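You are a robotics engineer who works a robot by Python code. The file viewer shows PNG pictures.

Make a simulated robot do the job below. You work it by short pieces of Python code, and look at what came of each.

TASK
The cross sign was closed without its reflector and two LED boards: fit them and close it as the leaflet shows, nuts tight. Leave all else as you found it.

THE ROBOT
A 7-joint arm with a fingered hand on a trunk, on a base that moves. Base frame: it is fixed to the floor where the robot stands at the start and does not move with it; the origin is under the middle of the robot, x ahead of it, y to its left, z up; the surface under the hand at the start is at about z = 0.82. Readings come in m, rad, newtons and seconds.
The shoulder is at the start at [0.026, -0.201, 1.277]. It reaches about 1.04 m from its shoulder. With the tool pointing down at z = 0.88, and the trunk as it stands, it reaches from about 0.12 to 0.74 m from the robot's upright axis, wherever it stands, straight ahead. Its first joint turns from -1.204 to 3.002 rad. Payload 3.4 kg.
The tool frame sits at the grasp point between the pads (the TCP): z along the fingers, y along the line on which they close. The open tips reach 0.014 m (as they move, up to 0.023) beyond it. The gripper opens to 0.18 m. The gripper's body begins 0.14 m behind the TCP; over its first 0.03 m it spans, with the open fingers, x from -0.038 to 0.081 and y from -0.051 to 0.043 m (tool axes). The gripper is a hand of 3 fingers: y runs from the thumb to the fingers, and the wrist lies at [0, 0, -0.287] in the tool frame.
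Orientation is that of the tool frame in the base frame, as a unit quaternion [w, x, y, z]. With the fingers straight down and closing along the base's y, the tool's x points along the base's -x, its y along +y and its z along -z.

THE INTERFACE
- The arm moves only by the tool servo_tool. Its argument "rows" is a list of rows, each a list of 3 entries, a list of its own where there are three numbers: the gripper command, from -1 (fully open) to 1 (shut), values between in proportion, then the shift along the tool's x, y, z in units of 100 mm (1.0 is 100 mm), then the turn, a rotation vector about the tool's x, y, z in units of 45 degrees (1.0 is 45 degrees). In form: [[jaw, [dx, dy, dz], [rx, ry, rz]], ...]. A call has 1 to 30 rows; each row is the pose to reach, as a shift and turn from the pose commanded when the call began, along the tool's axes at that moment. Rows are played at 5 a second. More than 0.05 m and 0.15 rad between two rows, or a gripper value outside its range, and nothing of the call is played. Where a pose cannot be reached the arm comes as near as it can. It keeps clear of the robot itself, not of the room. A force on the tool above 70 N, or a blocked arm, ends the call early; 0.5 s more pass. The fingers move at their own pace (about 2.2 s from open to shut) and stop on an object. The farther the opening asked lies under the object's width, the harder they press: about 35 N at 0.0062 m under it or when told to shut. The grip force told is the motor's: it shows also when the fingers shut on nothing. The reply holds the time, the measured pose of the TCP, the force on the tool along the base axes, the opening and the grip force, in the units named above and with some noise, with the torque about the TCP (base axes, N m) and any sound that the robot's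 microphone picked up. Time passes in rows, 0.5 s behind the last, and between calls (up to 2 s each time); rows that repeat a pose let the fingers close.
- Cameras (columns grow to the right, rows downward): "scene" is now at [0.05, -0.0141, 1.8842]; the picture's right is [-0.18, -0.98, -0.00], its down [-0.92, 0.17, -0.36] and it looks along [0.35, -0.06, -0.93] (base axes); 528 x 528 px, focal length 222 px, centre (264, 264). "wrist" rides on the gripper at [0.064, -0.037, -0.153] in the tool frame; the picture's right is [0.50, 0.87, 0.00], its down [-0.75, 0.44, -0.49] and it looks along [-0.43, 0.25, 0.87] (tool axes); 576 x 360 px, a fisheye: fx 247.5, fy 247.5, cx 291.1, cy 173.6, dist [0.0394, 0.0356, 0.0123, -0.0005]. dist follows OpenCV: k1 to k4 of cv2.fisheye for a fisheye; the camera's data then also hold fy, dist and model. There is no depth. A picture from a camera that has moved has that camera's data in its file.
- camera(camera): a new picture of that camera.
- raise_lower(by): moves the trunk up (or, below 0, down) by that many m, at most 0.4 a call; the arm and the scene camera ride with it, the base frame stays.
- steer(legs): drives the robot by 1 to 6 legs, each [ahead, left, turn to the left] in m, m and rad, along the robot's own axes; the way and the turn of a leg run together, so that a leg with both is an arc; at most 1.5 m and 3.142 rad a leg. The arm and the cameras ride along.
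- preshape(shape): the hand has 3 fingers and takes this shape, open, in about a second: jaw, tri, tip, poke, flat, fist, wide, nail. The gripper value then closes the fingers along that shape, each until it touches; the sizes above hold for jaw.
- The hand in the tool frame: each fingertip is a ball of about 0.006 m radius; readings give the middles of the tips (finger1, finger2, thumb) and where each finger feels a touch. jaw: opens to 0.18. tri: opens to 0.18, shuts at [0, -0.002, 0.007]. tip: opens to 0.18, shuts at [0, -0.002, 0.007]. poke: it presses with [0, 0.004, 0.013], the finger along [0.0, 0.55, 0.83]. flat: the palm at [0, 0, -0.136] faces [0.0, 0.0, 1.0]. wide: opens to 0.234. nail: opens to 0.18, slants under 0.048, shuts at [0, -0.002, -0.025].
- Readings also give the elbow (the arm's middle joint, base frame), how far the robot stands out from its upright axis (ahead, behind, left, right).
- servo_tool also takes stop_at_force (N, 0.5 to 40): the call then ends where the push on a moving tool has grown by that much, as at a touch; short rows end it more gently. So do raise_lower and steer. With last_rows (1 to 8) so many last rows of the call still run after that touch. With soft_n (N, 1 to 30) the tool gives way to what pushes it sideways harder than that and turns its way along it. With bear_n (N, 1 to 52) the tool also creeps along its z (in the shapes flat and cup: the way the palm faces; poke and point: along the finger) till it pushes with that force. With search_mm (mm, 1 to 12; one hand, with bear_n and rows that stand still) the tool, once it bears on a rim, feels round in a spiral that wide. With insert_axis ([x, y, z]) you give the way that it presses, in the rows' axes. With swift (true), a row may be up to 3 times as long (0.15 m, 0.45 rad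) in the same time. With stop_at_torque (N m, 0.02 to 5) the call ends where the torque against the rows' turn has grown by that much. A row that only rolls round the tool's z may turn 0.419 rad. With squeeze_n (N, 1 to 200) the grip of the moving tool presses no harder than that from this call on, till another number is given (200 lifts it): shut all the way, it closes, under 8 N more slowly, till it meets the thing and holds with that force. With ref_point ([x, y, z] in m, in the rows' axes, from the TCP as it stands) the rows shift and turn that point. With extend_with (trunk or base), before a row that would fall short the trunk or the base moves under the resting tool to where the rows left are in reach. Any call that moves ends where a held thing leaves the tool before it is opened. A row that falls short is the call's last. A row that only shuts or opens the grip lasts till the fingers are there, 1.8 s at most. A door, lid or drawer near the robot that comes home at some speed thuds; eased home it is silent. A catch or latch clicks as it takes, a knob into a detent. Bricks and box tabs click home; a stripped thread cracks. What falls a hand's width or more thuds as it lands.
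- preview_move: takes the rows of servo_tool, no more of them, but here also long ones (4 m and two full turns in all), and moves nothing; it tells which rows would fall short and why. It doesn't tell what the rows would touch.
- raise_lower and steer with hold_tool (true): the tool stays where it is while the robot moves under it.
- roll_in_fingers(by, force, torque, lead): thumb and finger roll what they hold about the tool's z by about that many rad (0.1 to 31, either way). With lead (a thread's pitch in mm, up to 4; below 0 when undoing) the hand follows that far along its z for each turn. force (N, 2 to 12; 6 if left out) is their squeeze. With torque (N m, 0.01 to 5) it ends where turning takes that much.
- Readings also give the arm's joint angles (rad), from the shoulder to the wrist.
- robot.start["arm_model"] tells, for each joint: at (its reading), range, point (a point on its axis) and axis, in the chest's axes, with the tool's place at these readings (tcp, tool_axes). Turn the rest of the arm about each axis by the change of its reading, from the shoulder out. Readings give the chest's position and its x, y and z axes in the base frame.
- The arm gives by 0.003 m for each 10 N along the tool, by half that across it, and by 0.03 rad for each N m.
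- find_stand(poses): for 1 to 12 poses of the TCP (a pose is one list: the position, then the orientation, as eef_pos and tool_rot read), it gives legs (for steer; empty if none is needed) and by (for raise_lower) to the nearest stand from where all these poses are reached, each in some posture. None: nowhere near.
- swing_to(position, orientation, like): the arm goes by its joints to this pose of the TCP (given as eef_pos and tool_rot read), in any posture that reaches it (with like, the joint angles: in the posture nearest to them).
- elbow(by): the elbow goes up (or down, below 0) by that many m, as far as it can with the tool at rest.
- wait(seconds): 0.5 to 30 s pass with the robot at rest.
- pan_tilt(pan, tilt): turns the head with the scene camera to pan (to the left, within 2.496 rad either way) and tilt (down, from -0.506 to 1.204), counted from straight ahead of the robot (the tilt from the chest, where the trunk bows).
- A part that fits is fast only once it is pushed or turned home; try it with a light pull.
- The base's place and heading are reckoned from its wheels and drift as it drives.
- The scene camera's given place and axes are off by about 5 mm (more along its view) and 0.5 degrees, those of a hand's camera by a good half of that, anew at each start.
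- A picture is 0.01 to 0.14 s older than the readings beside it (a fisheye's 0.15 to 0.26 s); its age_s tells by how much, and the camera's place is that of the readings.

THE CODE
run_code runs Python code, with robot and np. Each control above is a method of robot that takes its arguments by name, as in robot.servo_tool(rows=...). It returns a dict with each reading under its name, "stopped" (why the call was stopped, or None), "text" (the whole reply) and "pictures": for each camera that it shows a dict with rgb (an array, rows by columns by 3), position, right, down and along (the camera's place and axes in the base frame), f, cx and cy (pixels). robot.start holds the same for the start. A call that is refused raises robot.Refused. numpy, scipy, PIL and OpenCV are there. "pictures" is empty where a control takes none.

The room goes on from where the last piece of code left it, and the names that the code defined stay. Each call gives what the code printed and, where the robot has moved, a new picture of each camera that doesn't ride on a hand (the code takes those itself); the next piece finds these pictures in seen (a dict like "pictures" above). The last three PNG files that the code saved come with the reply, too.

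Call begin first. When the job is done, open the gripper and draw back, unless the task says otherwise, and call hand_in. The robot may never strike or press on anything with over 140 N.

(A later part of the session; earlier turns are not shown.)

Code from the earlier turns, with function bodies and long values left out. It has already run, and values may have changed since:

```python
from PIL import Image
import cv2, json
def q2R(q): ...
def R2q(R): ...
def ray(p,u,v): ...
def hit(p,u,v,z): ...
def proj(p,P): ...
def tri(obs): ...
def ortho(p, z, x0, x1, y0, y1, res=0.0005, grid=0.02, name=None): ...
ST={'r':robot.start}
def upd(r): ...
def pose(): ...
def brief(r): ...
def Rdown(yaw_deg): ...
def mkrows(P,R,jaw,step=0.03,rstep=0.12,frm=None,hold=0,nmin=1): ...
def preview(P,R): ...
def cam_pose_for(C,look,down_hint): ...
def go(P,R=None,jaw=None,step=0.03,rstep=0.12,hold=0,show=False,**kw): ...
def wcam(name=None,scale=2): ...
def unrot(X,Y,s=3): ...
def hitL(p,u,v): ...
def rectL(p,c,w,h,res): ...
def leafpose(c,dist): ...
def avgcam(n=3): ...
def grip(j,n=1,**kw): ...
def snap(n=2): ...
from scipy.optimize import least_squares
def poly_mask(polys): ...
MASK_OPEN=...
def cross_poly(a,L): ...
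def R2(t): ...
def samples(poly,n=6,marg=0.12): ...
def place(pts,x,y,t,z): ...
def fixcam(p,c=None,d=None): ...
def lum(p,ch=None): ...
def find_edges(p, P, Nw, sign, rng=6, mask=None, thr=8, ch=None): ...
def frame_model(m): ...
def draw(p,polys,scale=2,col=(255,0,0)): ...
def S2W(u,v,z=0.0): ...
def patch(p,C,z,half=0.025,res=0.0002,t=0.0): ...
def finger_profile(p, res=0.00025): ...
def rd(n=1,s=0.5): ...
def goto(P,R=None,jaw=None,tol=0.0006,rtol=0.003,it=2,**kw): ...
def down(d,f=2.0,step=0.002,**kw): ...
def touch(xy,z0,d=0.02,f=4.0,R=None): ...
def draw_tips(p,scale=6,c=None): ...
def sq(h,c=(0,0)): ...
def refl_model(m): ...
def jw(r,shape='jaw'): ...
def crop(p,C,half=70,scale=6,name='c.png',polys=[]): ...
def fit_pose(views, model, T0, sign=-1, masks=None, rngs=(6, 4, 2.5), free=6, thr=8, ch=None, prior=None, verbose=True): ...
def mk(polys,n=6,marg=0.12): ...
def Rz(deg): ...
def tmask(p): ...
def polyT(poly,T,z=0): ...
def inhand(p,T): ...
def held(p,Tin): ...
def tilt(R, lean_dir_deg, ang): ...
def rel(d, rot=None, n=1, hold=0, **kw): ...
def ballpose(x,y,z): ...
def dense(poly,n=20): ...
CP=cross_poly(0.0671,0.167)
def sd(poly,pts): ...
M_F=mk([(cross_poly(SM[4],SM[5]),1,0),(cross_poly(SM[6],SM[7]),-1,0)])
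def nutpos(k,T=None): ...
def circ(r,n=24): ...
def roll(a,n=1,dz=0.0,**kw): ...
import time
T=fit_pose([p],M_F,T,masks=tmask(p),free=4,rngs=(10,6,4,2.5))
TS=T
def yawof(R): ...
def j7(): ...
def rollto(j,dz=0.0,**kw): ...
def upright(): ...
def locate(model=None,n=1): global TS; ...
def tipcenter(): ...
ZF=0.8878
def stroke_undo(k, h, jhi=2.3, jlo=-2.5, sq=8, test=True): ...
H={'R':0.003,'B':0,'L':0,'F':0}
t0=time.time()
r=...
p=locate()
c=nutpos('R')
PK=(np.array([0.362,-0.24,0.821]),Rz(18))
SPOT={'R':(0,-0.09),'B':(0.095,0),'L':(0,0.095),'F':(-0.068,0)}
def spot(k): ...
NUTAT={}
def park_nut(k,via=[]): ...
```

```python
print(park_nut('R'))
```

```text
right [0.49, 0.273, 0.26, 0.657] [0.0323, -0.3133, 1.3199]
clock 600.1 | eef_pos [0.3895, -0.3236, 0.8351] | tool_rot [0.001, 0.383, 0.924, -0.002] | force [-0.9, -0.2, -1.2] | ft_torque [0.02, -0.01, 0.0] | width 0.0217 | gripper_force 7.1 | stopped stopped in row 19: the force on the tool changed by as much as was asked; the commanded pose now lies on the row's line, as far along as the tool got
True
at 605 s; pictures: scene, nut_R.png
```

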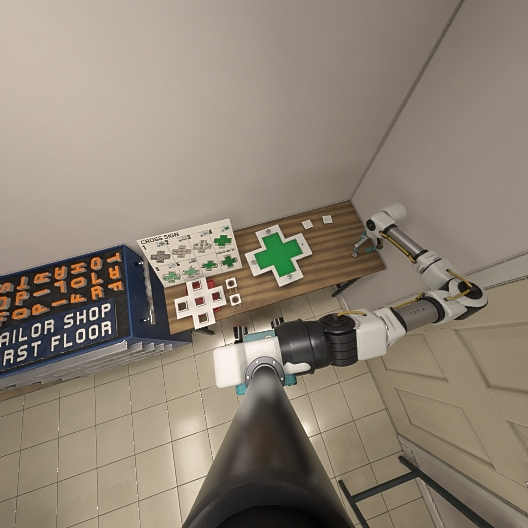

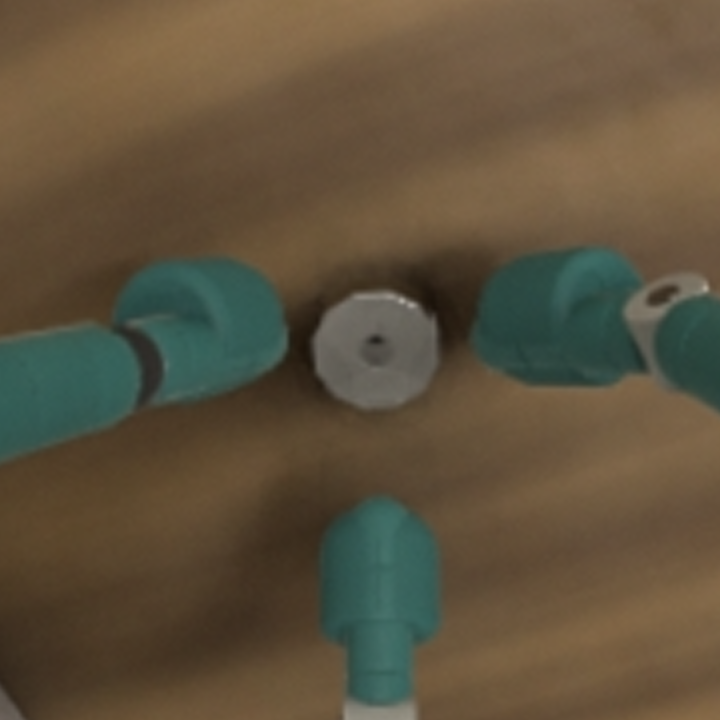

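```python
def to_nut(k,yaw=-30,h=0.0):
    c=nutpos(k); p0,_=pose()
    go([p0[0],p0[1],0.95]); go([0.45,-0.05,0.95],Rdown(yaw),rstep=0.14)
    r=go([c[0],c[1],0.93],Rdown(yaw),jaw=jw(0.0245),rstep=0.14,stop_at_force=None) if False else go([c[0],c[1],0.93],Rdown(yaw),jaw=jw(0.0245),rstep=0.14)
    locate(); c=nutpos(k); goto([c[0],c[1],0.908],Rdown(yaw),it=1); print(brief(ST['r']),c,ST['r']['stands out'])
    r=go([c[0],c[1],ZF+0.002+h],Rdown(yaw),stop_at_force=3,step=0.004); return r
def undo(k,n=8,**kw):
    for i in range(n):
        a,free=stroke_undo(k,H[k],sq=(14 if H[k]==0 else 8),**kw); H[k]+=a/(2*np.pi)*0.001
        if free or free is None: return free
    return False
r=to_nut('L')
if not r['stopped']:
    free=undo('L'); print(free,H)
p=locate(); c=nutpos('L'); crop(p,c+[0,0,0.014],half=50,scale=8,polys=[polyT(circ(0.012),(c,np.eye(3)),0.014+H['L'])])
```

```text
clock 614.4 | eef_pos [0.42795, 0.2315, 0.9061] | tool_rot [0.002000646313155587, 0.26108434386680407, 0.9653118460975706, -0.002000646313155587] | force [-0.45, 0.7, 0.35] | ft_torque [-0.01, 0.005, 0.005] | width 0.0366 | gripper_force 0.1 | stopped None [0.4295 0.2313 0.8741] [0.53, 0.273, 0.26, 0.444]
L h 0.0 off [ 1.8  2.6 14.5] f0 [-0.7, 0.8, 0.3] turned 4.56 f [2.4, 6.1, -0.6] tz -0.01 w 0.0193 ahead 0.553 elb 1.27 T [0.4545 0.0933 0.8742] 11.4 pull 0.0 -0.4 
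L h 0.7 off [-0.6  1.9 17.1] f0 [-0.5, -0.5, -0.3] turned 4.40 f [2.5, -1.6, -0.6] tz -0.06 w 0.0237 ahead 0.554 elb 1.27 T [0.456  0.0931 0.8743] 11.5 pull 0.1 -0.1 
L h 1.4 off [ 0.2  2.3 16.4] f0 [0.4, 1.3, -0.1] turned 4.39 f [2.9, -1.6, 0.3] tz -0.05 w 0.0235 ahead 0.554 elb 1.27 T [0.4563 0.0936 0.8739] 11.7 pull 0.1 0.3 
L h 2.1 off [-1.1  0.  16.2] f0 [-1.1, 1.5, -0.8] turned 4.41 f [-0.4, -3.3, -0.5] tz -0.04 w 0.0195 ahead 0.556 elb 1.27 T [0.4567 0.0934 0.8759] 11.6 pull 0.1 -0.5 
L h 2.8 off [-0.4 -0.1 16.6] f0 [-1.1, -0.4, -0.4] turned 4.38 f [0.3, 2.6, -1.0] tz -0.01 w 0.0195 ahead 0.553 elb 1.27 T [0.4554 0.0935 0.8746] 11.7 pull -0.5 -0.1 
L h 3.5 off [-1.1  0.8 16.8] f0 [-0.1, 1.5, -1.3] turned 4.40 f [1.0, -1.0, -0.3] tz -0.02 w 0.0206 ahead 0.555 elb 1.27 T [0.4561 0.093  0.874 ] 11.5 pull 4.8 -0.8 FREE
True {'R': 0.0037322718931658105, 'B': 0, 'L': 0.004223653879772718, 'F': 0}
at 689 s; pictures: scene, c.png
```

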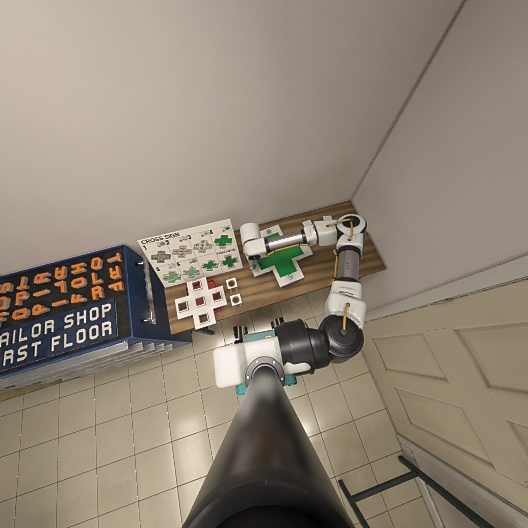

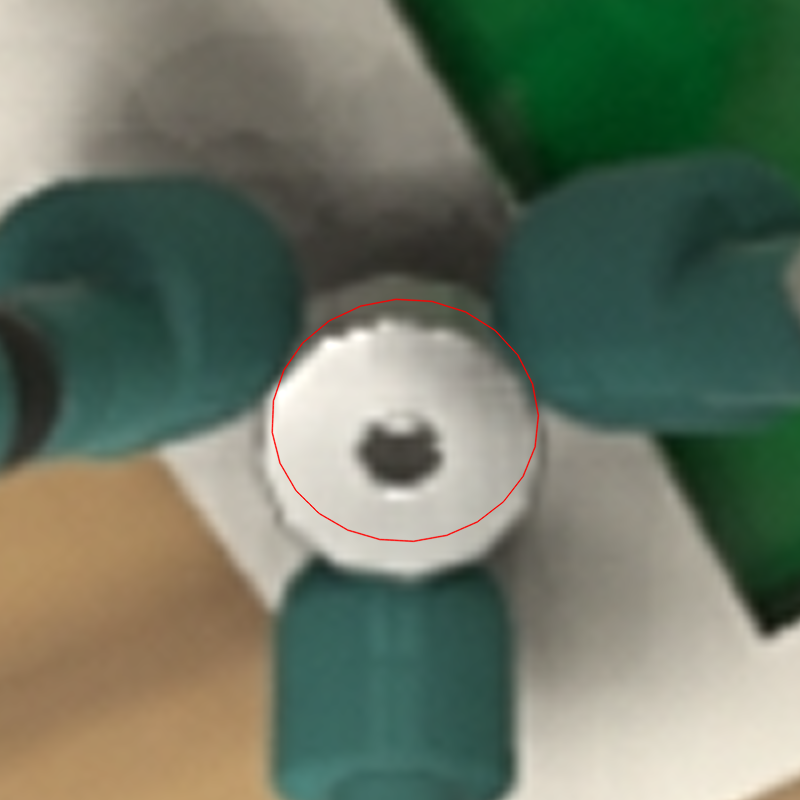

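```python
r=rel([0,0,0.018],n=9,stop_at_force=3); print(brief(r),r.get('touch'))
if not r['stopped']:
    print(park_nut('L',via=[(0.43,0.0)]))
    c=nutpos('F'); print(c); print(preview([c[0],c[1],0.93],Rdown(-30))); print(preview([c[0],c[1],0.89],Rdown(-30)))
```

```text
clock 691.7 | eef_pos [0.4272, 0.2307, 0.9171] | tool_rot [0.003, 0.909, -0.416, -0.001] | force [0.2, 0.1, -0.5] | ft_torque [0.01, 0.04, 0.02] | width 0.0202 | gripper_force 5.8 | stopped None [[0.011, 0.0057, 0.0069], [-0.0109, 0.0075, 0.0081], [0.0011, -0.0125, 0.0068]]
right [0.434, 0.273, 0.26, 0.666] [0.0279, -0.3151, 1.3333]
clock 704.3 | eef_pos [0.3312, -0.1469, 0.8347] | tool_rot [0.003, 0.382, 0.924, 0.003] | force [0.1, -0.4, 1.5] | ft_torque [0.0, -0.02, 0.01] | width 0.0207 | gripper_force 7.2 | stopped stopped in row 18: the force on the tool changed by as much as was asked; the commanded pose now lies on the row's line, as far along as the tool got
True
[0.3183 0.0641 0.8739]
every row is in reach
fingertips at the last pose, as now bent (base frame): [[0.303, 0.088, 0.923], [0.343, 0.066, 0.923], [0.303, 0.042, 0.923]]
every row is in reach
fingertips at the last pose, as now bent (base frame): [[0.302, 0.088, 0.883], [0.343, 0.066, 0.883], [0.303, 0.042, 0.883]]
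at 709 s; pictures: scene, nut_L.png
```

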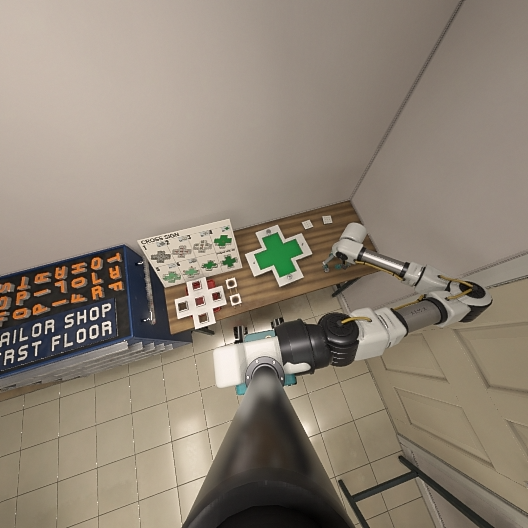

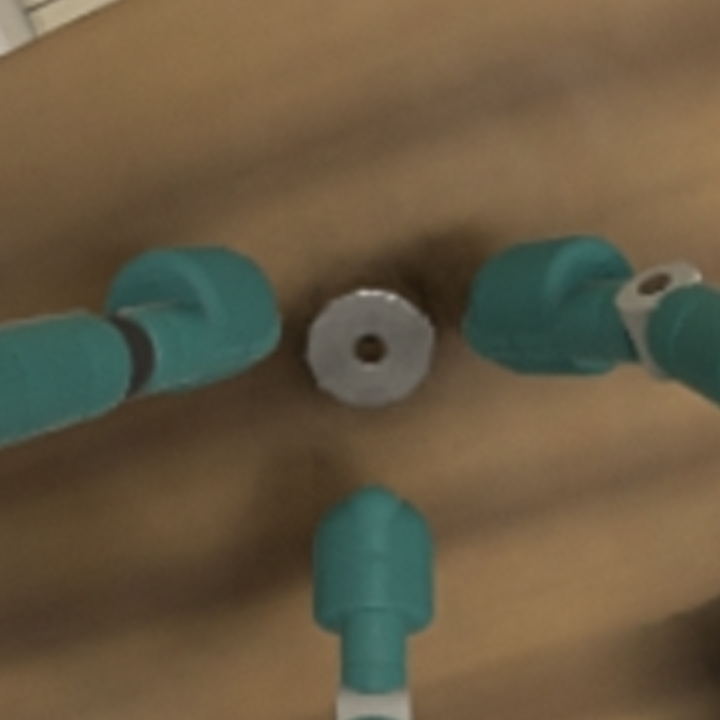

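```python
r=upd(robot.raise_lower(by=0.05,hold_tool=True)); print(r['chest position'],r['trunk travel left (down, up)'])
r=to_nut('F'); print(r['joint angles'])
if not r['stopped']:
    free=undo('F'); print(free,H)
    if free:
        r=rel([0,0,0.018],n=9,stop_at_force=3); print(brief(r),r.get('touch'))
p=locate(); c=nutpos('F'); crop(p,c+[0,0,0.014],half=50,scale=8,polys=[polyT(circ(0.012),(c,np.eye(3)),0.014+H['F'])])
```

```text
[-0.0275, 0.2629, 1.4006] [-0.508, 0.034]
clock 718.8 | eef_pos [0.31935, 0.06475, 0.9087] | tool_rot [0.0, 0.2589693139543369, 0.9658855493432026, 0.0] | force [-0.55, 0.55, 0.75] | ft_torque [0.01, -0.025, 0.0] | width 0.0375 | gripper_force 0.0 | stopped None [0.3183 0.0648 0.8739] [0.423, 0.273, 0.26, 0.597]
[0.897, 1.054, -1.611, 2.353, 0.88, -1.382, 0.321]
F h 0.0 off [ 0.7 -0.7 15.9] f0 [0.0, 0.6, 0.4] turned 4.53 f [-1.1, -0.6, 0.3] tz -0.04 w 0.0216 ahead 0.442 elb 1.31 T [0.4555 0.0922 0.8744] 11.6 pull 0.0 0.3 
F h 0.7 off [-0.9  0.8 16.7] f0 [-0.2, 1.0, 0.5] turned 4.44 f [-0.1, -2.5, -1.1] tz -0.02 w 0.0218 ahead 0.443 elb 1.31 T [0.4557 0.0924 0.8747] 11.6 pull 0.3 0.5 
F h 1.4 off [ 0.3 -0.5 16.9] f0 [1.0, 1.5, 0.8] turned 4.45 f [-0.2, 0.5, 0.8] tz -0.01 w 0.0214 ahead 0.444 elb 1.31 T [0.4564 0.093  0.8737] 11.6 pull 0.2 0.0 
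F h 2.1 off [ 0.9 -0.3 16.5] f0 [-0.4, 1.1, -0.5] turned 4.46 f [-0.5, 2.5, 0.1] tz 0.02 w 0.0201 ahead 0.442 elb 1.31 T [0.4561 0.092  0.8742] 11.5 pull 0.1 0.1 
F h 2.8 off [-0.5  0.2 16.5] f0 [0.2, -0.2, -0.6] turned 4.46 f [0.0, -0.9, 0.2] tz -0.02 w 0.0203 ahead 0.442 elb 1.31 T [0.4555 0.093  0.8745] 11.6 pull 0.4 -0.8 
F h 3.6 off [ 0.4  0.3 16.7] f0 [-1.2, 0.8, -0.2] turned 4.47 f [1.1, 3.8, 0.0] tz -0.01 w 0.0202 ahead 0.443 elb 1.31 T [0.4553 0.0916 0.8753] 11.6 pull 4.4 -1.5 
F h 4.3 off [-1.2 -0.3 16.3] f0 [0.6, -1.0, 0.3] turned 4.47 f [-9.7, 4.0, 0.8] tz -0.01 w 0.0199 ahead 0.439 elb 1.31 T [0.456  0.0931 0.874 ] 11.6 pull 0.2 0.8 
F h 5.0 off [-0.3  1.3 16.1] f0 [0.4, 0.9, -0.4] turned 3.64 f [1.8, 0.9, -0.6] tz -0.03 w 0.0013 ahead 0.415 elb 1.29 T [0.455  0.0923 0.875 ] 12.0 pull 4.5 0.3 FREE
True {'R': 0.0037322718931658105, 'B': 0, 'L': 0.004223653879772718, 'F': 0.005556735683110434}
clock 820.5 | eef_pos [0.3208, 0.0603, 0.9187] | tool_rot [0.001, -0.605, 0.796, -0.005] | force [-0.5, -0.1, -0.1] | ft_torque [-0.03, -0.02, 0.01] | width 0.0008 | gripper_force 8.1 | stopped None None
at 821 s; pictures: scene, c.png
```

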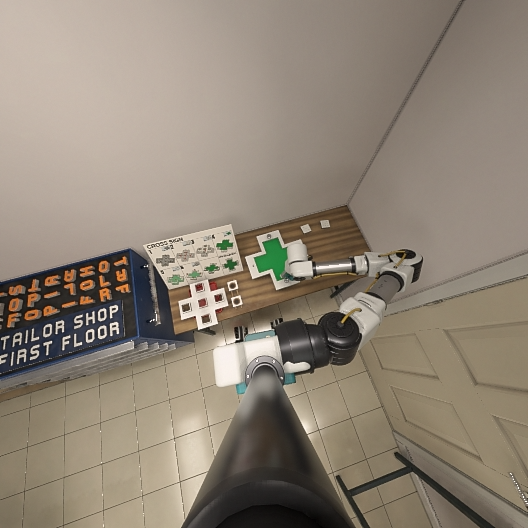

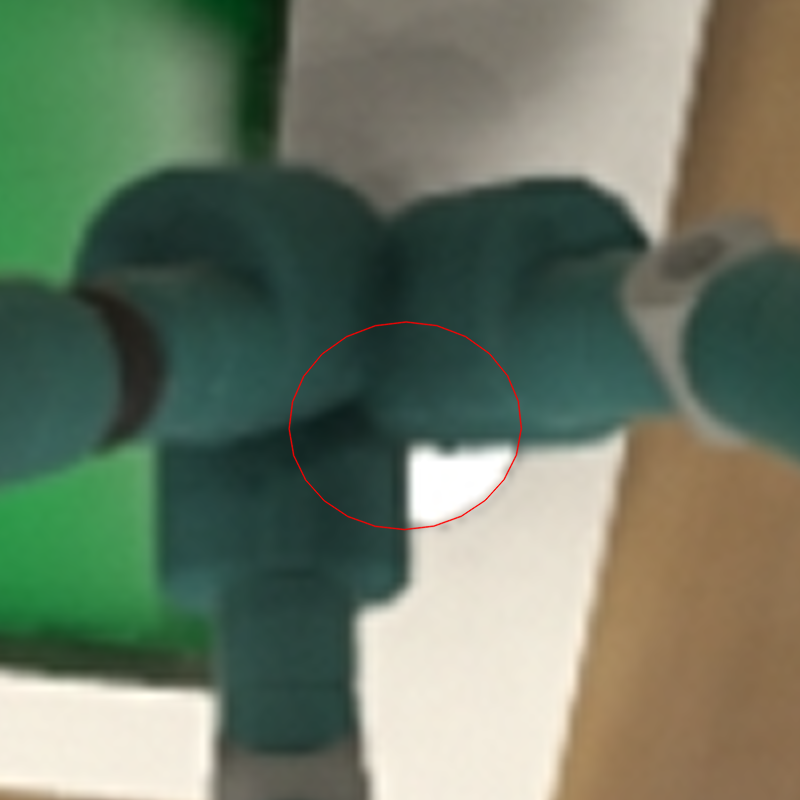

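```python
grip(jw(0.028),4); rollto(0.0); c=nutpos('F'); goto([c[0],c[1],0.915],upright(),it=1)
p=locate(); c=nutpos('F'); print(TS[0],np.degrees(np.arctan2(TS[1][1,0],TS[1][0,0])),ST['r']['fingertips'])
crop(p,c+[0,0,0.014],half=50,scale=8,polys=[polyT(circ(0.012),(c,np.eye(3)),0.014),polyT(circ(0.012),(c,np.eye(3)),0.0)])
```

```text
[0.4496 0.0985 0.8744] 8.150827033131563 [[0.0236, 0.0144, 0.007], [-0.0242, 0.0134, 0.0065], [-0.0007, -0.028, 0.0074]]
at 828 s; pictures: scene, c.png
```

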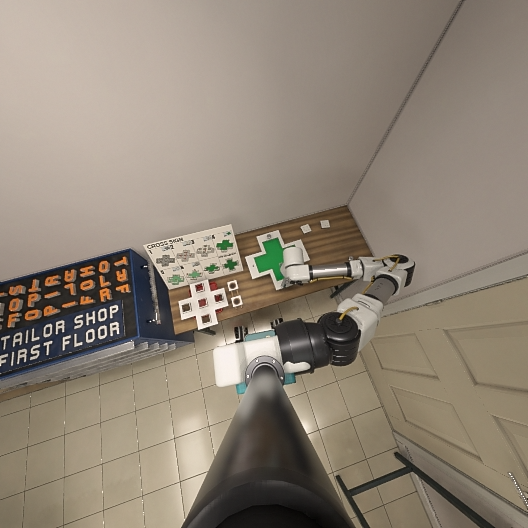

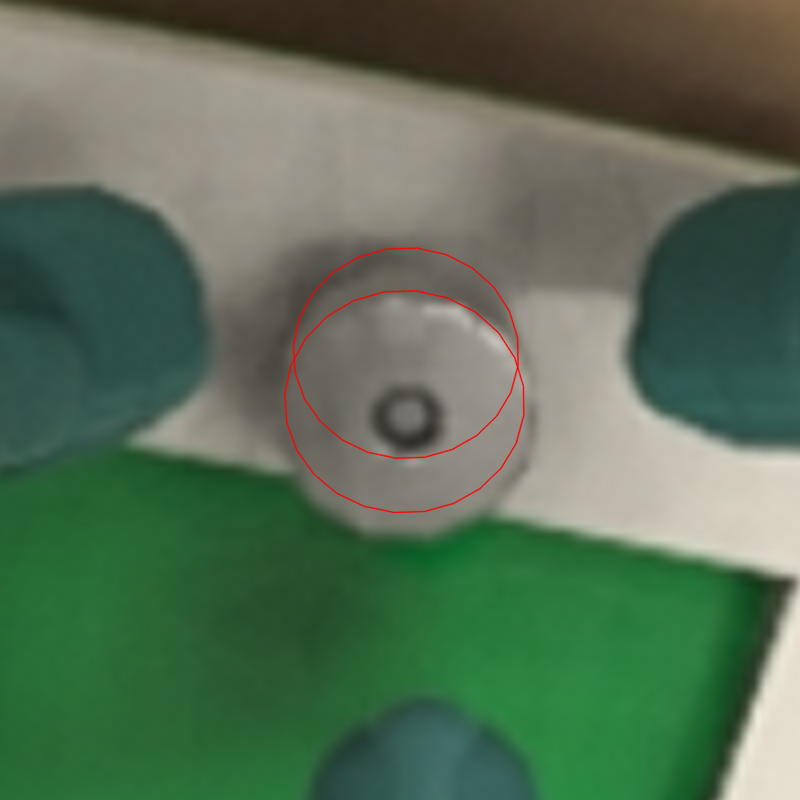

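```python
go([c[0],c[1],0.900],upright(),jaw=jw(0.0245)); goto([c[0],c[1],ZF+0.004],upright(),it=1,stop_at_force=3,step=0.003)
r=grip(1.0,3,squeeze_n=8); print(brief(r),tipcenter())
z0=pose()[0][2]
r=rel([0,0,0.008],n=8,stop_at_force=4); print(brief(r),r['eef_pos'][2]-z0)
if not r['stopped']:
    r=rel([0,0,0.015],n=8,stop_at_force=4); print(brief(r),r.get('touch'))
p=locate(); c=nutpos('F'); crop(p,c+[0,0,0.014],half=50,scale=8)
```

```text
clock 834.0 | eef_pos [0.3108, 0.0783, 0.8913] | tool_rot [0.0, 0.08, 0.997, 0.001] | force [-0.2, -0.5, -0.5] | ft_torque [0.03, 0.01, 0.0] | width 0.0213 | gripper_force 5.6 | stopped None [-0.001  -0.0002  0.0165]
clock 836.0 | eef_pos [0.3102, 0.0784, 0.9006] | tool_rot [0.0, 0.08, 0.997, 0.0] | force [-0.8, -0.2, -0.7] | ft_torque [0.0, 0.01, -0.02] | width 0.0202 | gripper_force 7.6 | stopped None 0.009299999999999975
clock 838.0 | eef_pos [0.3119, 0.079, 0.9148] | tool_rot [0.0, 0.08, 0.997, 0.001] | force [-0.2, -0.2, 0.2] | ft_torque [-0.02, 0.0, 0.01] | width 0.0201 | gripper_force 7.9 | stopped None [[0.009, 0.0071, 0.0074], [-0.0117, 0.0073, 0.0065], [-0.001, -0.0122, 0.0078]]
at 838 s; pictures: scene, c.png
```

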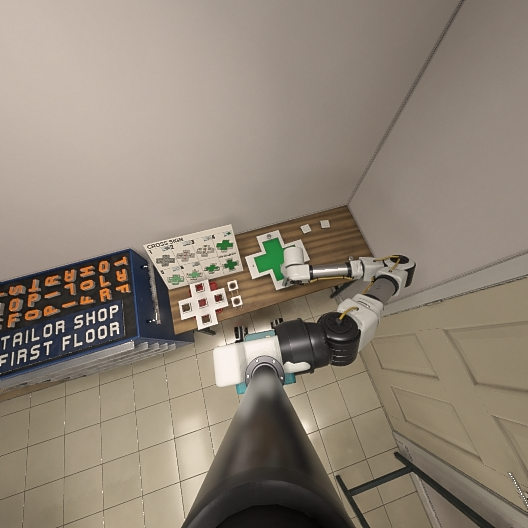

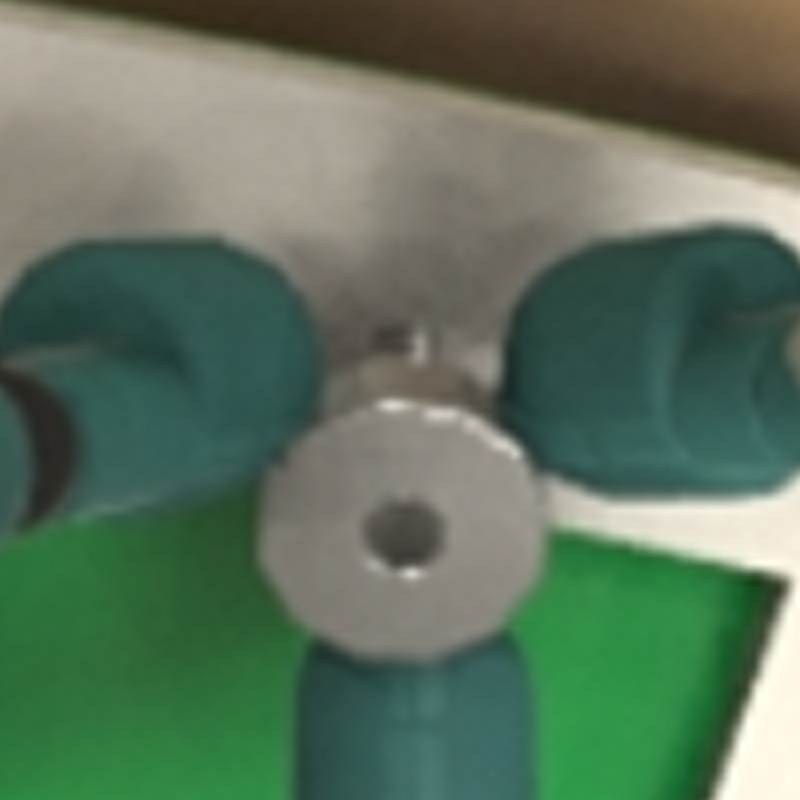

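```python
print(park_nut('F',via=[(0.36,-0.05)]))
go([0.45,-0.05,0.95],Rdown(-30)); r=upd(robot.raise_lower(by=-0.10,hold_tool=True)); print(r['chest position'])
c=nutpos('B'); print(c)
def wallx(y): return 0.7465-0.1065*(y+0.416)
for x in (0.52,0.56):
    r=go([x,c[1],0.93],Rdown(-30)); print(r['eef_pos'],r['stands out'][0]-0.031-r['eef_pos'][0],r['elbow'],r['joint angles'])
p=locate(); q=fixcam(p); print(wallx(c[1]))
ortho(q,0.821,0.5,0.76,-0.15,0.35,res=0.0005,grid=0.04,name='o1.png')
```

```text
right [0.396, 0.273, 0.26, 0.665] [-0.0143, -0.3167, 1.4116]
clock 850.2 | eef_pos [0.2971, -0.263, 0.8352] | tool_rot [0.001, 0.386, 0.922, 0.0] | force [0.5, 0.1, -0.4] | ft_torque [0.01, -0.01, 0.01] | width 0.0205 | gripper_force 8.1 | stopped stopped in row 18: the force on the tool changed by as much as was asked; the commanded pose now lies on the row's line, as far along as the tool got
True
[-0.0227, 0.2644, 1.3053]
[0.5893 0.1192 0.8747]
[0.52, 0.1171, 0.9287] 0.07299999999999995 [0.2809, -0.1577, 1.1981] [1.201, 0.717, -1.325, 1.92, 1.293, -1.663, 0.099]
[0.5607, 0.1209, 0.932] 0.07230000000000003 [0.3031, -0.1373, 1.198] [1.227, 0.649, -1.316, 1.766, 1.297, -1.655, 0.021]
0.689496487424268
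at 863 s; pictures: scene, nut_F.png, o1.png
```

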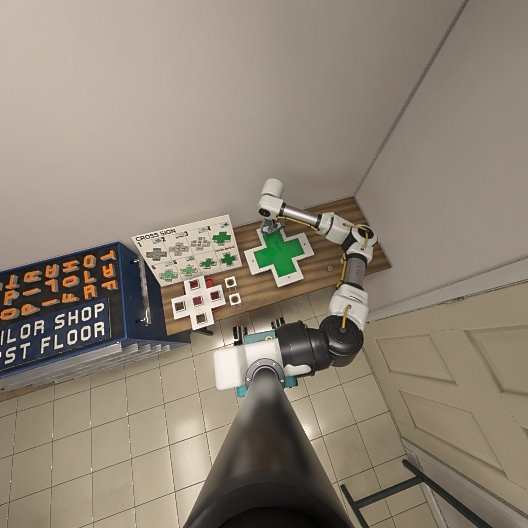

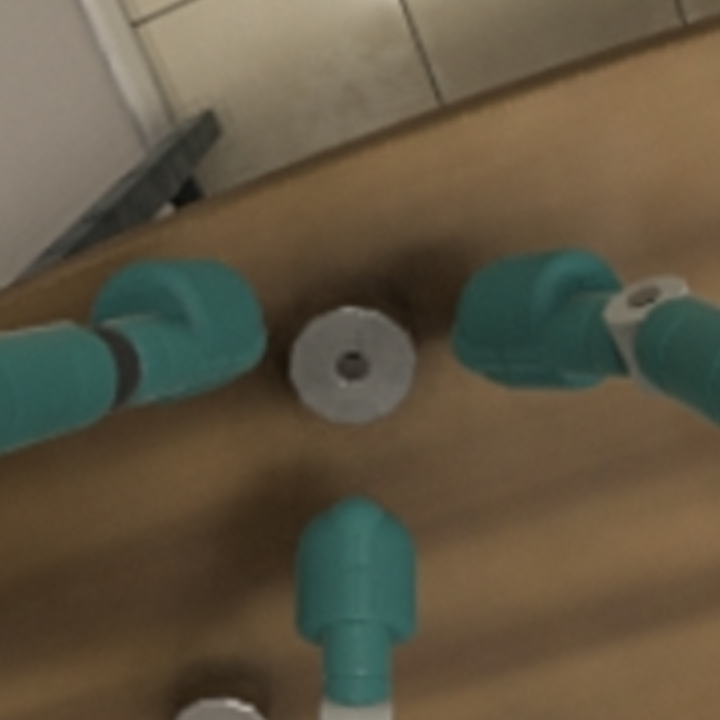

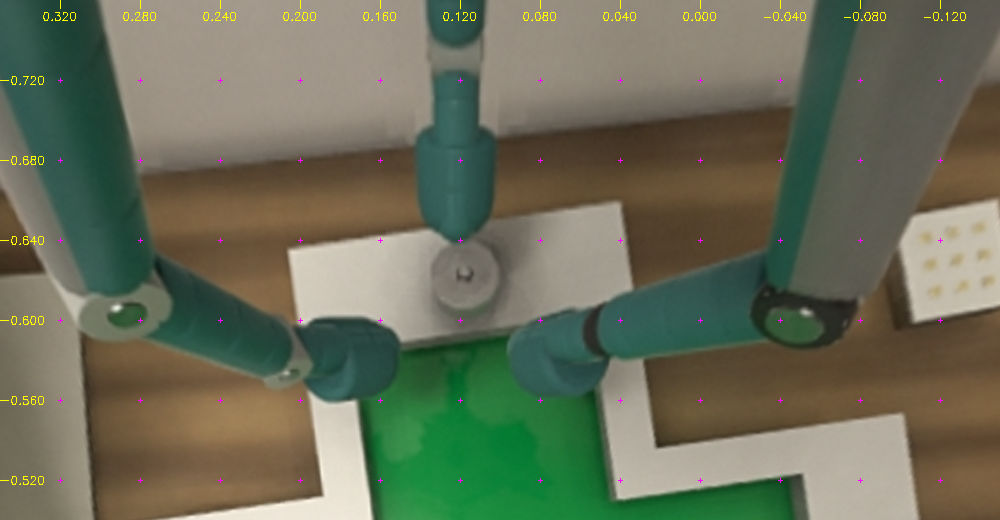

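```python
def regrip(k,h,jstart,sq):
    rollto(jstart)
    p=locate(); c=nutpos(k); tgt=np.array([c[0],c[1],ZF+0.0015+h])
    go(tgt,upright()); r=rd(1)
    e=tgt-pose()[0]
    if np.linalg.norm(e)>0.0009: rel(e*0.8)
    r=grip(1.0,3,squeeze_n=sq); tc=tipcenter()
    ok=0.018<r['width']<0.028
    print(k,'grip off',(tc*1000).round(1),'w',r['width'],'f',r['force'],'z',r['eef_pos'][2],'sign',TS[0].round(4),round(np.degrees(np.arctan2(TS[1][1,0],TS[1][0,0])),1))
    return ok
def undo2(k):
    turns=0
    for i in range(9):
        if not regrip(k,min(turns*0.001,0.003),2.0,14 if i==0 else 8): return None
        parts=1 if turns<2.6 else 4
        for q in range(parts):
            y0=j7(); r=roll(-4.0/parts,10 if parts==1 else 3,dz=-4.0/parts/(2*np.pi)*0.001,stop_at_torque=0.3); turns+=(y0-j7())/(2*np.pi)
            msg='   turns %.2f f %s tz %.2f w %.4f ahead %.3f %s'%(turns,r['force'],r['ft_torque'][2],r['width'],r['stands out'][0]-0.031,r['stopped'])
            if r['stopped'] or r['width']<0.017: print(msg); return None
            if turns>3.0:
                z0=pose()[0][2]; r=rel([0,0,0.006],n=6,stop_at_force=3.2); dz=r['eef_pos'][2]-z0; print(msg,'pull %.1f'%(dz*1000))
                if dz>0.003: return True
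            else: print(msg)
        grip(jw(0.0235),2)
    return False
c=nutpos('B'); go([c[0],c[1],0.93],Rdown(-30),jaw=jw(0.0245)); goto([c[0],c[1],0.908],Rdown(-30),it=1)
r=go([c[0],c[1],ZF+0.002],Rdown(-30),stop_at_force=3,step=0.004)
if not r['stopped']:
    free=undo2('B'); print(free)
    if free: r=rel([0,0,0.018],n=9,stop_at_force=4); print(brief(r),r.get('touch'))
p=locate(); c=nutpos('B'); crop(p,c+[0,0,0.014],half=50,scale=8)
```

```text
B grip off [-1.2  0.4 15.8] w 0.0215 f [0.3, 0.8, -0.1] z 0.8884 sign [0.4507 0.0978 0.8743] 8.3
   turns 0.62 f [1.7, 0.0, -0.1] tz -0.07 w 0.0222 ahead 0.660 None
B grip off [-2.5  0.7 16.9] w 0.0206 f [-0.2, -0.9, -0.4] z 0.8887 sign [0.4513 0.0984 0.8748] 8.4
   turns 1.25 f [-2.4, -3.9, 0.6] tz -0.05 w 0.0210 ahead 0.660 None
B grip off [-0.2 -0.5 17.1] w 0.0218 f [-1.0, -1.2, -0.7] z 0.8907 sign [0.4505 0.0984 0.8754] 8.3
   turns 1.87 f [-2.0, -0.9, 0.2] tz -0.09 w 0.0222 ahead 0.660 None
B grip off [-0.1  2.4 16.9] w 0.0195 f [-1.7, 1.1, 0.3] z 0.8893 sign [0.4509 0.0982 0.8741] 8.3
   turns 2.49 f [2.3, -0.4, -0.4] tz -0.03 w 0.0201 ahead 0.660 None
B grip off [-2.1 -0.3 16.8] w 0.0206 f [0.2, 0.5, -0.9] z 0.8924 sign [0.4521 0.098  0.8736] 8.5
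   turns 3.12 f [-1.0, -2.0, -0.4] tz 0.01 w 0.0216 ahead 0.660 None pull 0.1
B grip off [ 0.6  0.1 16.3] w 0.0231 f [0.5, -0.5, -0.5] z 0.891 sign [0.45   0.0988 0.8736] 8.3
   turns 3.27 f [3.0, -2.2, -0.5] tz -0.01 w 0.0215 ahead 0.637 None pull 0.1
   turns 3.43 f [5.0, -2.6, -1.5] tz -0.03 w 0.0218 ahead 0.656 None pull 0.1
   turns 3.58 f [5.5, -1.4, -2.5] tz -0.02 w 0.0223 ahead 0.639 None pull 0.1
   turns 3.74 f [3.4, 0.6, -2.6] tz -0.03 w 0.0218 ahead 0.659 None pull -0.2
B grip off [ 0.3  0.3 16.4] w 0.0216 f [0.3, -0.8, 0.0] z 0.8911 sign [0.4509 0.099  0.8746] 8.3
   turns 3.89 f [-1.6, -3.6, -0.4] tz -0.03 w 0.0211 ahead 0.639 None pull 0.6
   turns 4.05 f [-1.0, -3.0, -1.0] tz 0.00 w 0.0201 ahead 0.656 None pull 6.7
True
clock 955.7 | eef_pos [0.5895, 0.119, 0.9156] | tool_rot [-0.001, 0.276, 0.961, 0.002] | force [-0.2, 0.7, -0.9] | ft_torque [0.0, 0.02, -0.03] | width 0.021 | gripper_force 5.3 | stopped None [[0.0114, 0.0078, 0.0067], [-0.0096, 0.0085, 0.0069], [0.0004, -0.0099, 0.0067]]
at 956 s; pictures: scene, c.png
```

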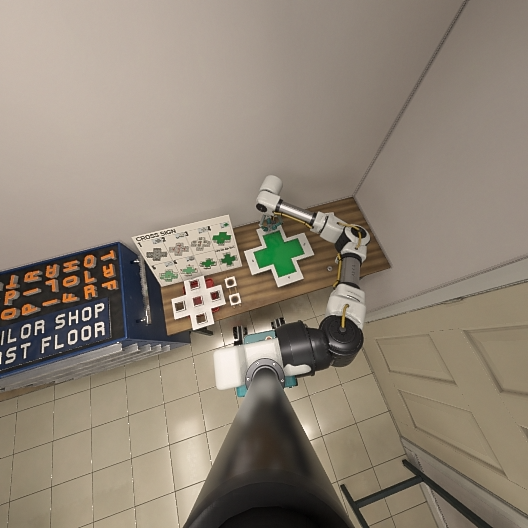

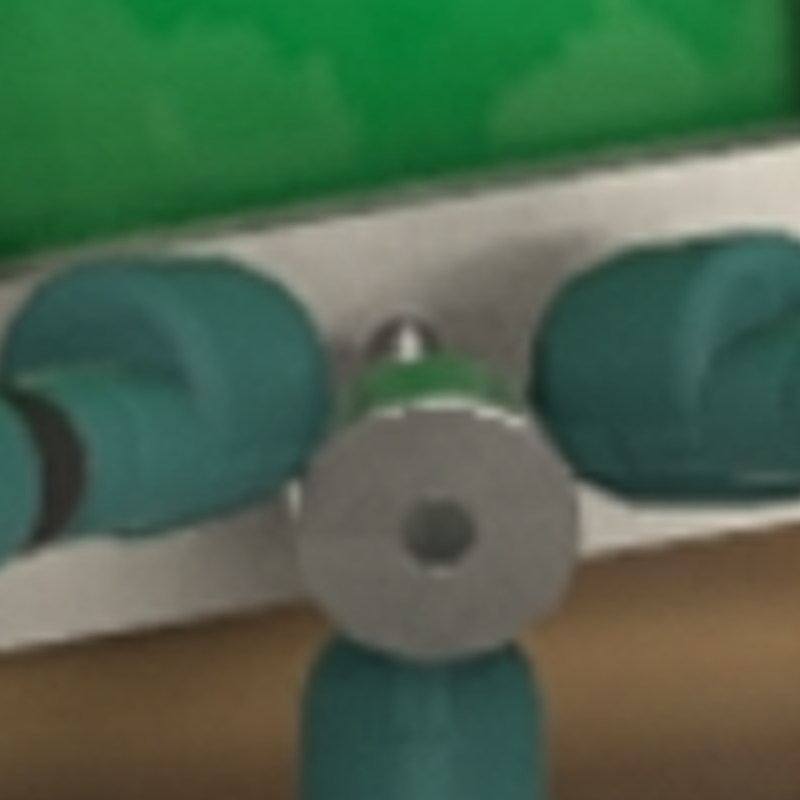

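```python
rel([-0.02,0,0.015],n=3)
print(park_nut('B',via=[(0.50,0.0)]))
upd(robot.preshape(shape='jaw')); grip(-1,3)
go([0.37,-0.22,0.99],Rdown(-45)); n1=snap()
ortho(fixcam(n1),0.835,0.2,0.56,-0.42,-0.06,res=0.0005,grid=0.04,name='o1.png')
go([0.45,0.05,0.96],Rdown(-65)); U=[]
for xy,yaw,z in [((0.45,0.10),-65,0.93),((0.45,0.10),25,0.93),((0.45,0.10),115,0.95),((0.45,0.10),-155,0.95)]:
    if yaw==-155: go([0.45,0.1,0.95],Rdown(-20),rstep=0.14)
    go([xy[0],xy[1],z],Rdown(yaw),rstep=0.14); U.append(snap())
TS=fit_pose(U,M_F,TS,masks=MASK_OPEN,free=4)
rows_=[]
for k in 'BLFR':
    rows_.append(np.hstack([patch(fixcam(v),nutpos(k),TS[0][2],half=0.02,res=0.0001,t=0.145) for v in U]))
im=np.vstack(rows_)
for i in range(4):
    for j in range(4): cv2.circle(im,(200+400*j,200+400*i),35,(255,0,0),1)
Image.fromarray(im).save('n.png')
```

```text
right [0.554, 0.273, 0.26, 0.651] [0.0964, -0.2952, 1.2544]
clock 968.6 | eef_pos [0.4517, -0.2089, 0.836] | tool_rot [0.002, 0.383, 0.924, 0.0] | force [-0.2, -0.3, -0.6] | ft_torque [-0.04, -0.01, -0.01] | width 0.0206 | gripper_force 6.2 | stopped stopped in row 20: the force on the tool changed by as much as was asked; the commanded pose now lies on the row's line, as far along as the tool got
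True
fit [0.4509 0.0983 0.8748] [0.   0.   8.25] n 441 med px 0.25 inl 334
at 997 s; pictures: scene, nut_B.png, o1.png, n.png
```

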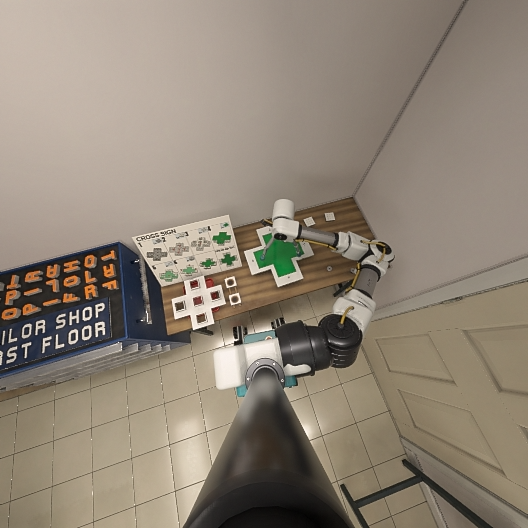

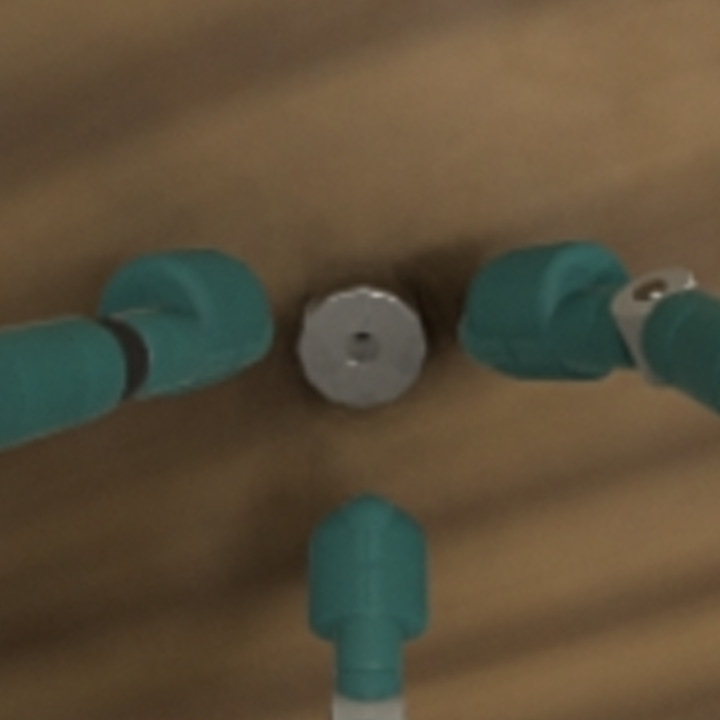

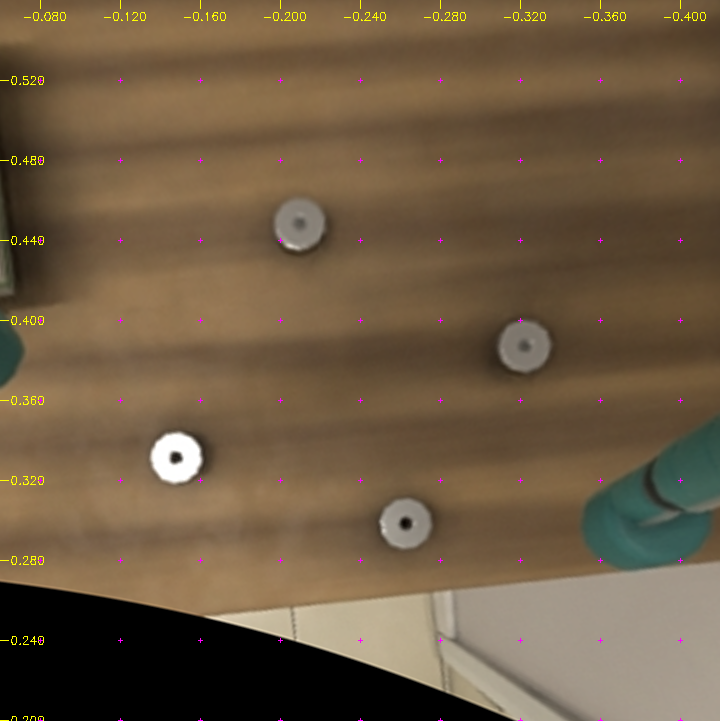

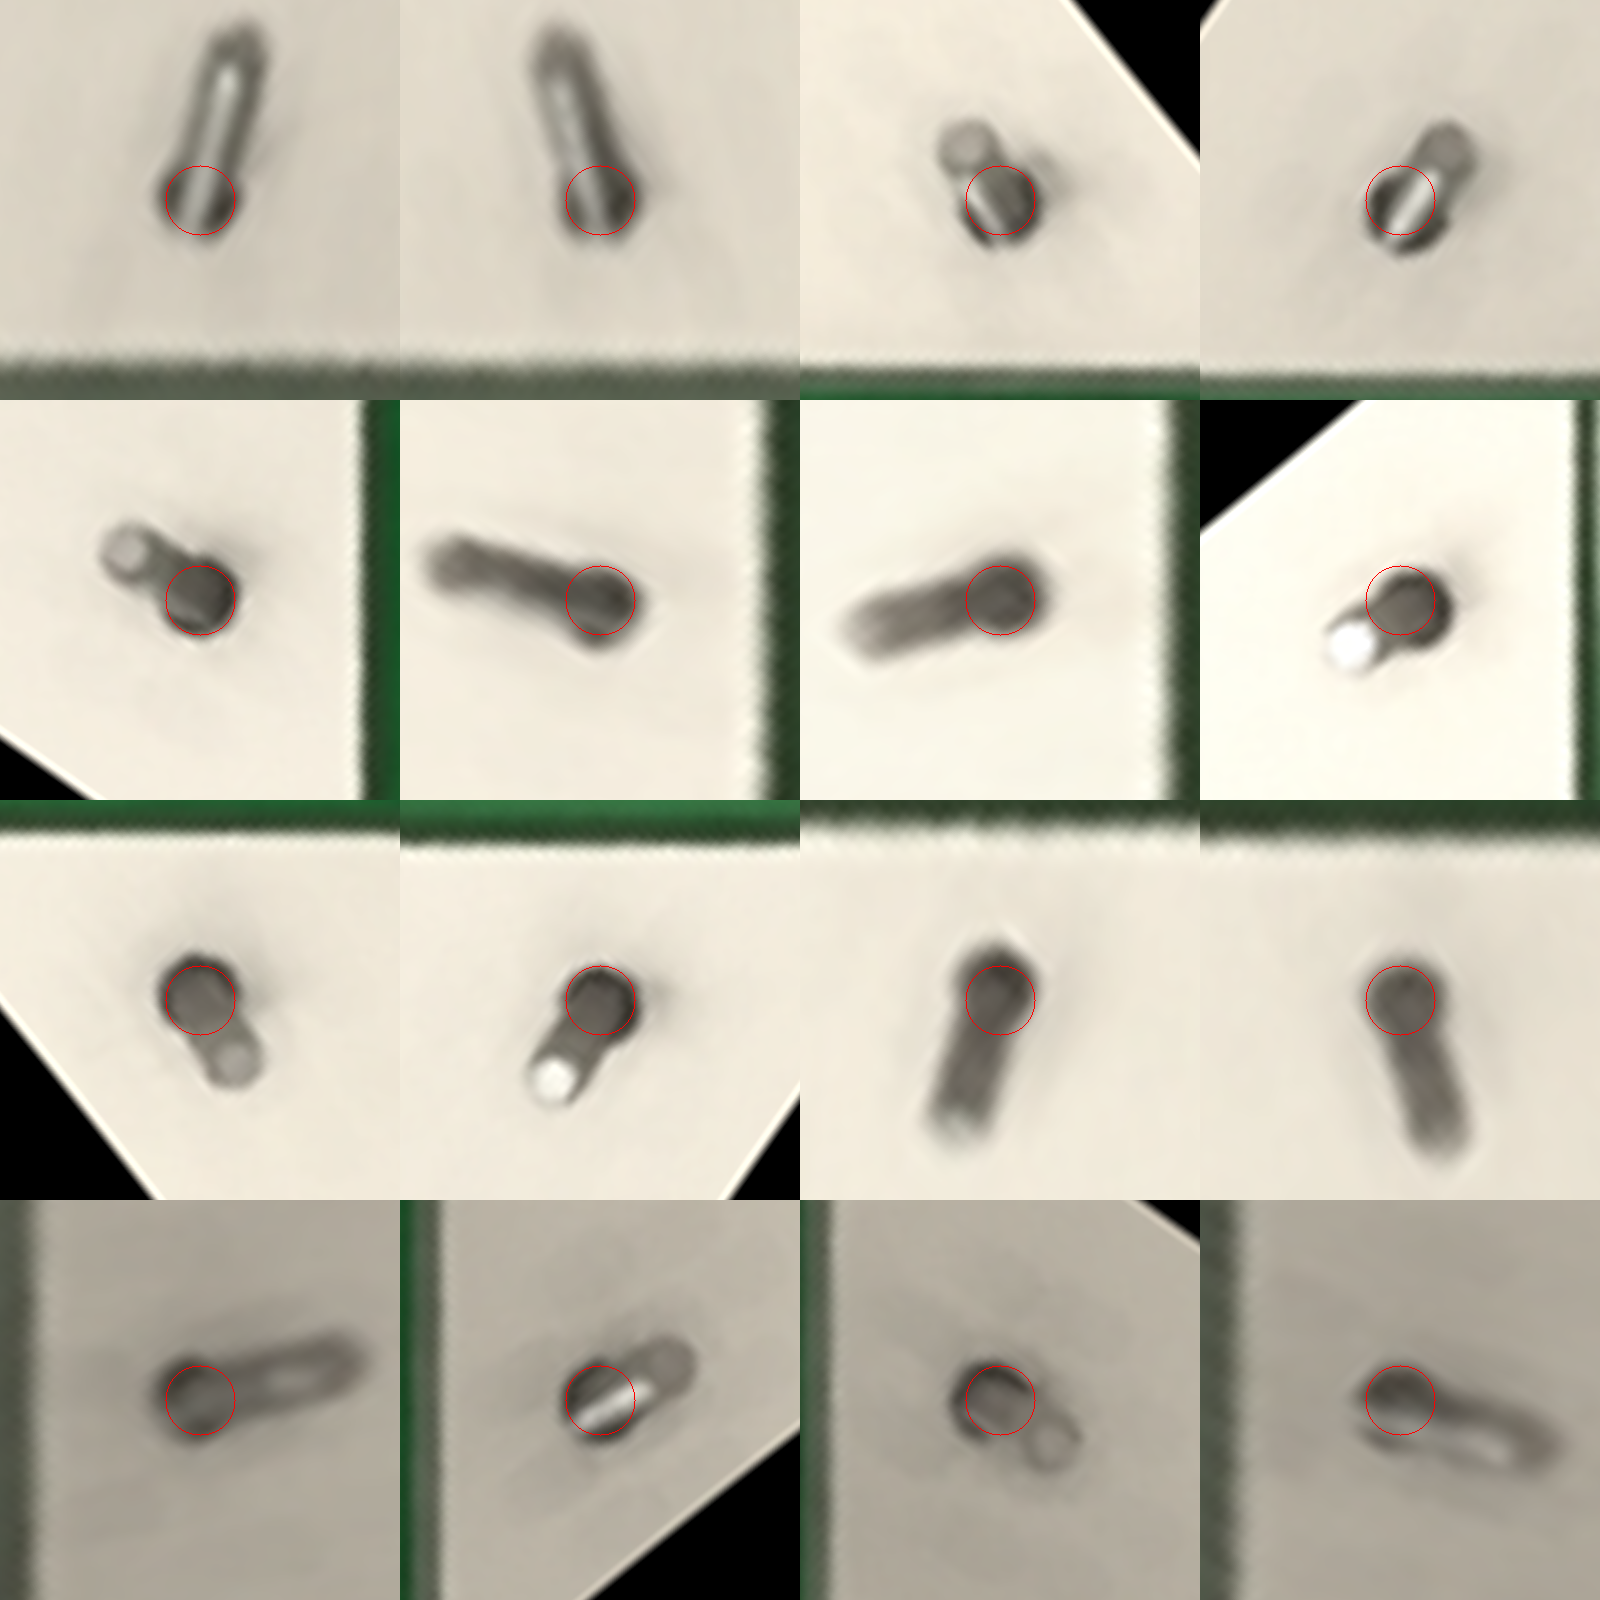

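```python
go([0.47,0.11,0.96],Rdown(-60),rstep=0.14); go([0.48,0.13,0.96],Rdown(23),rstep=0.14)
upd(robot.preshape(shape='wide')); grip(-1,4)
tt=[]
for i in range(3):
    grip(-0.9,2); grip(-1,3); tt.append(rd(1)['fingertips'])
WT=np.mean(tt,0); print(WT,np.std(tt,0).max())
FM=(WT[0]+WT[2])/2; print(FM,np.linalg.norm(WT[0]-WT[2]))
def yawT(T): return np.degrees(np.arctan2(T[1][1,0],T[1][0,0]))
def grasp_pose(T,depth,along=0.0025,tl=8.3):
    th=yawT(T)+45; n=np.array([np.cos(np.radians(th)),np.sin(np.radians(th)),0])
    R=tilt(Rdown(th-30),th+180,tl)
    return T[0]+n*along+[0,0,-depth]-R@FM,R
def tipsin(T,r=None):
    r=ST['r'] if r is None else r
    P=np.array(r['fingertips'])@q2R(r['tool_rot']).T+r['eef_pos']; return ((P-T[0])@T[1]*1000).round(1)
P,R=grasp_pose(TS,-0.015); print(P); goto(P,R)
p=snap(); T=fit_pose([p],M_F,TS,masks=tmask(p),free=6); T4=fit_pose([p],M_F,TS,masks=tmask(p),free=4); print(tipsin(T))
Image.fromarray(draw(fixcam(p),[polyT(CP,T)],3)).save('w.png')
```

```text
[[ 0.1072  0.0619 -0.01  ]
 [-0.1078  0.0621 -0.0098]
 [-0.0002 -0.1246 -0.0086]] 0.0006683312551921135
[ 0.0535 -0.0314 -0.0093] 0.2151775158638405
[0.4896 0.1508 0.8895]
fit [0.4499 0.0995 0.8756] [-0.04  0.07  8.21] n 90 med px 0.09 inl 90
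fit [0.4499 0.0995 0.8755] [0.  0.  8.2] n 90 med px 0.09 inl 90
[[-71.7  75.6  14.6]
 [133.6 130.2  42.3]
 [ 81.2 -75.2  13.6]]
at 1018 s; pictures: scene, w.png
```

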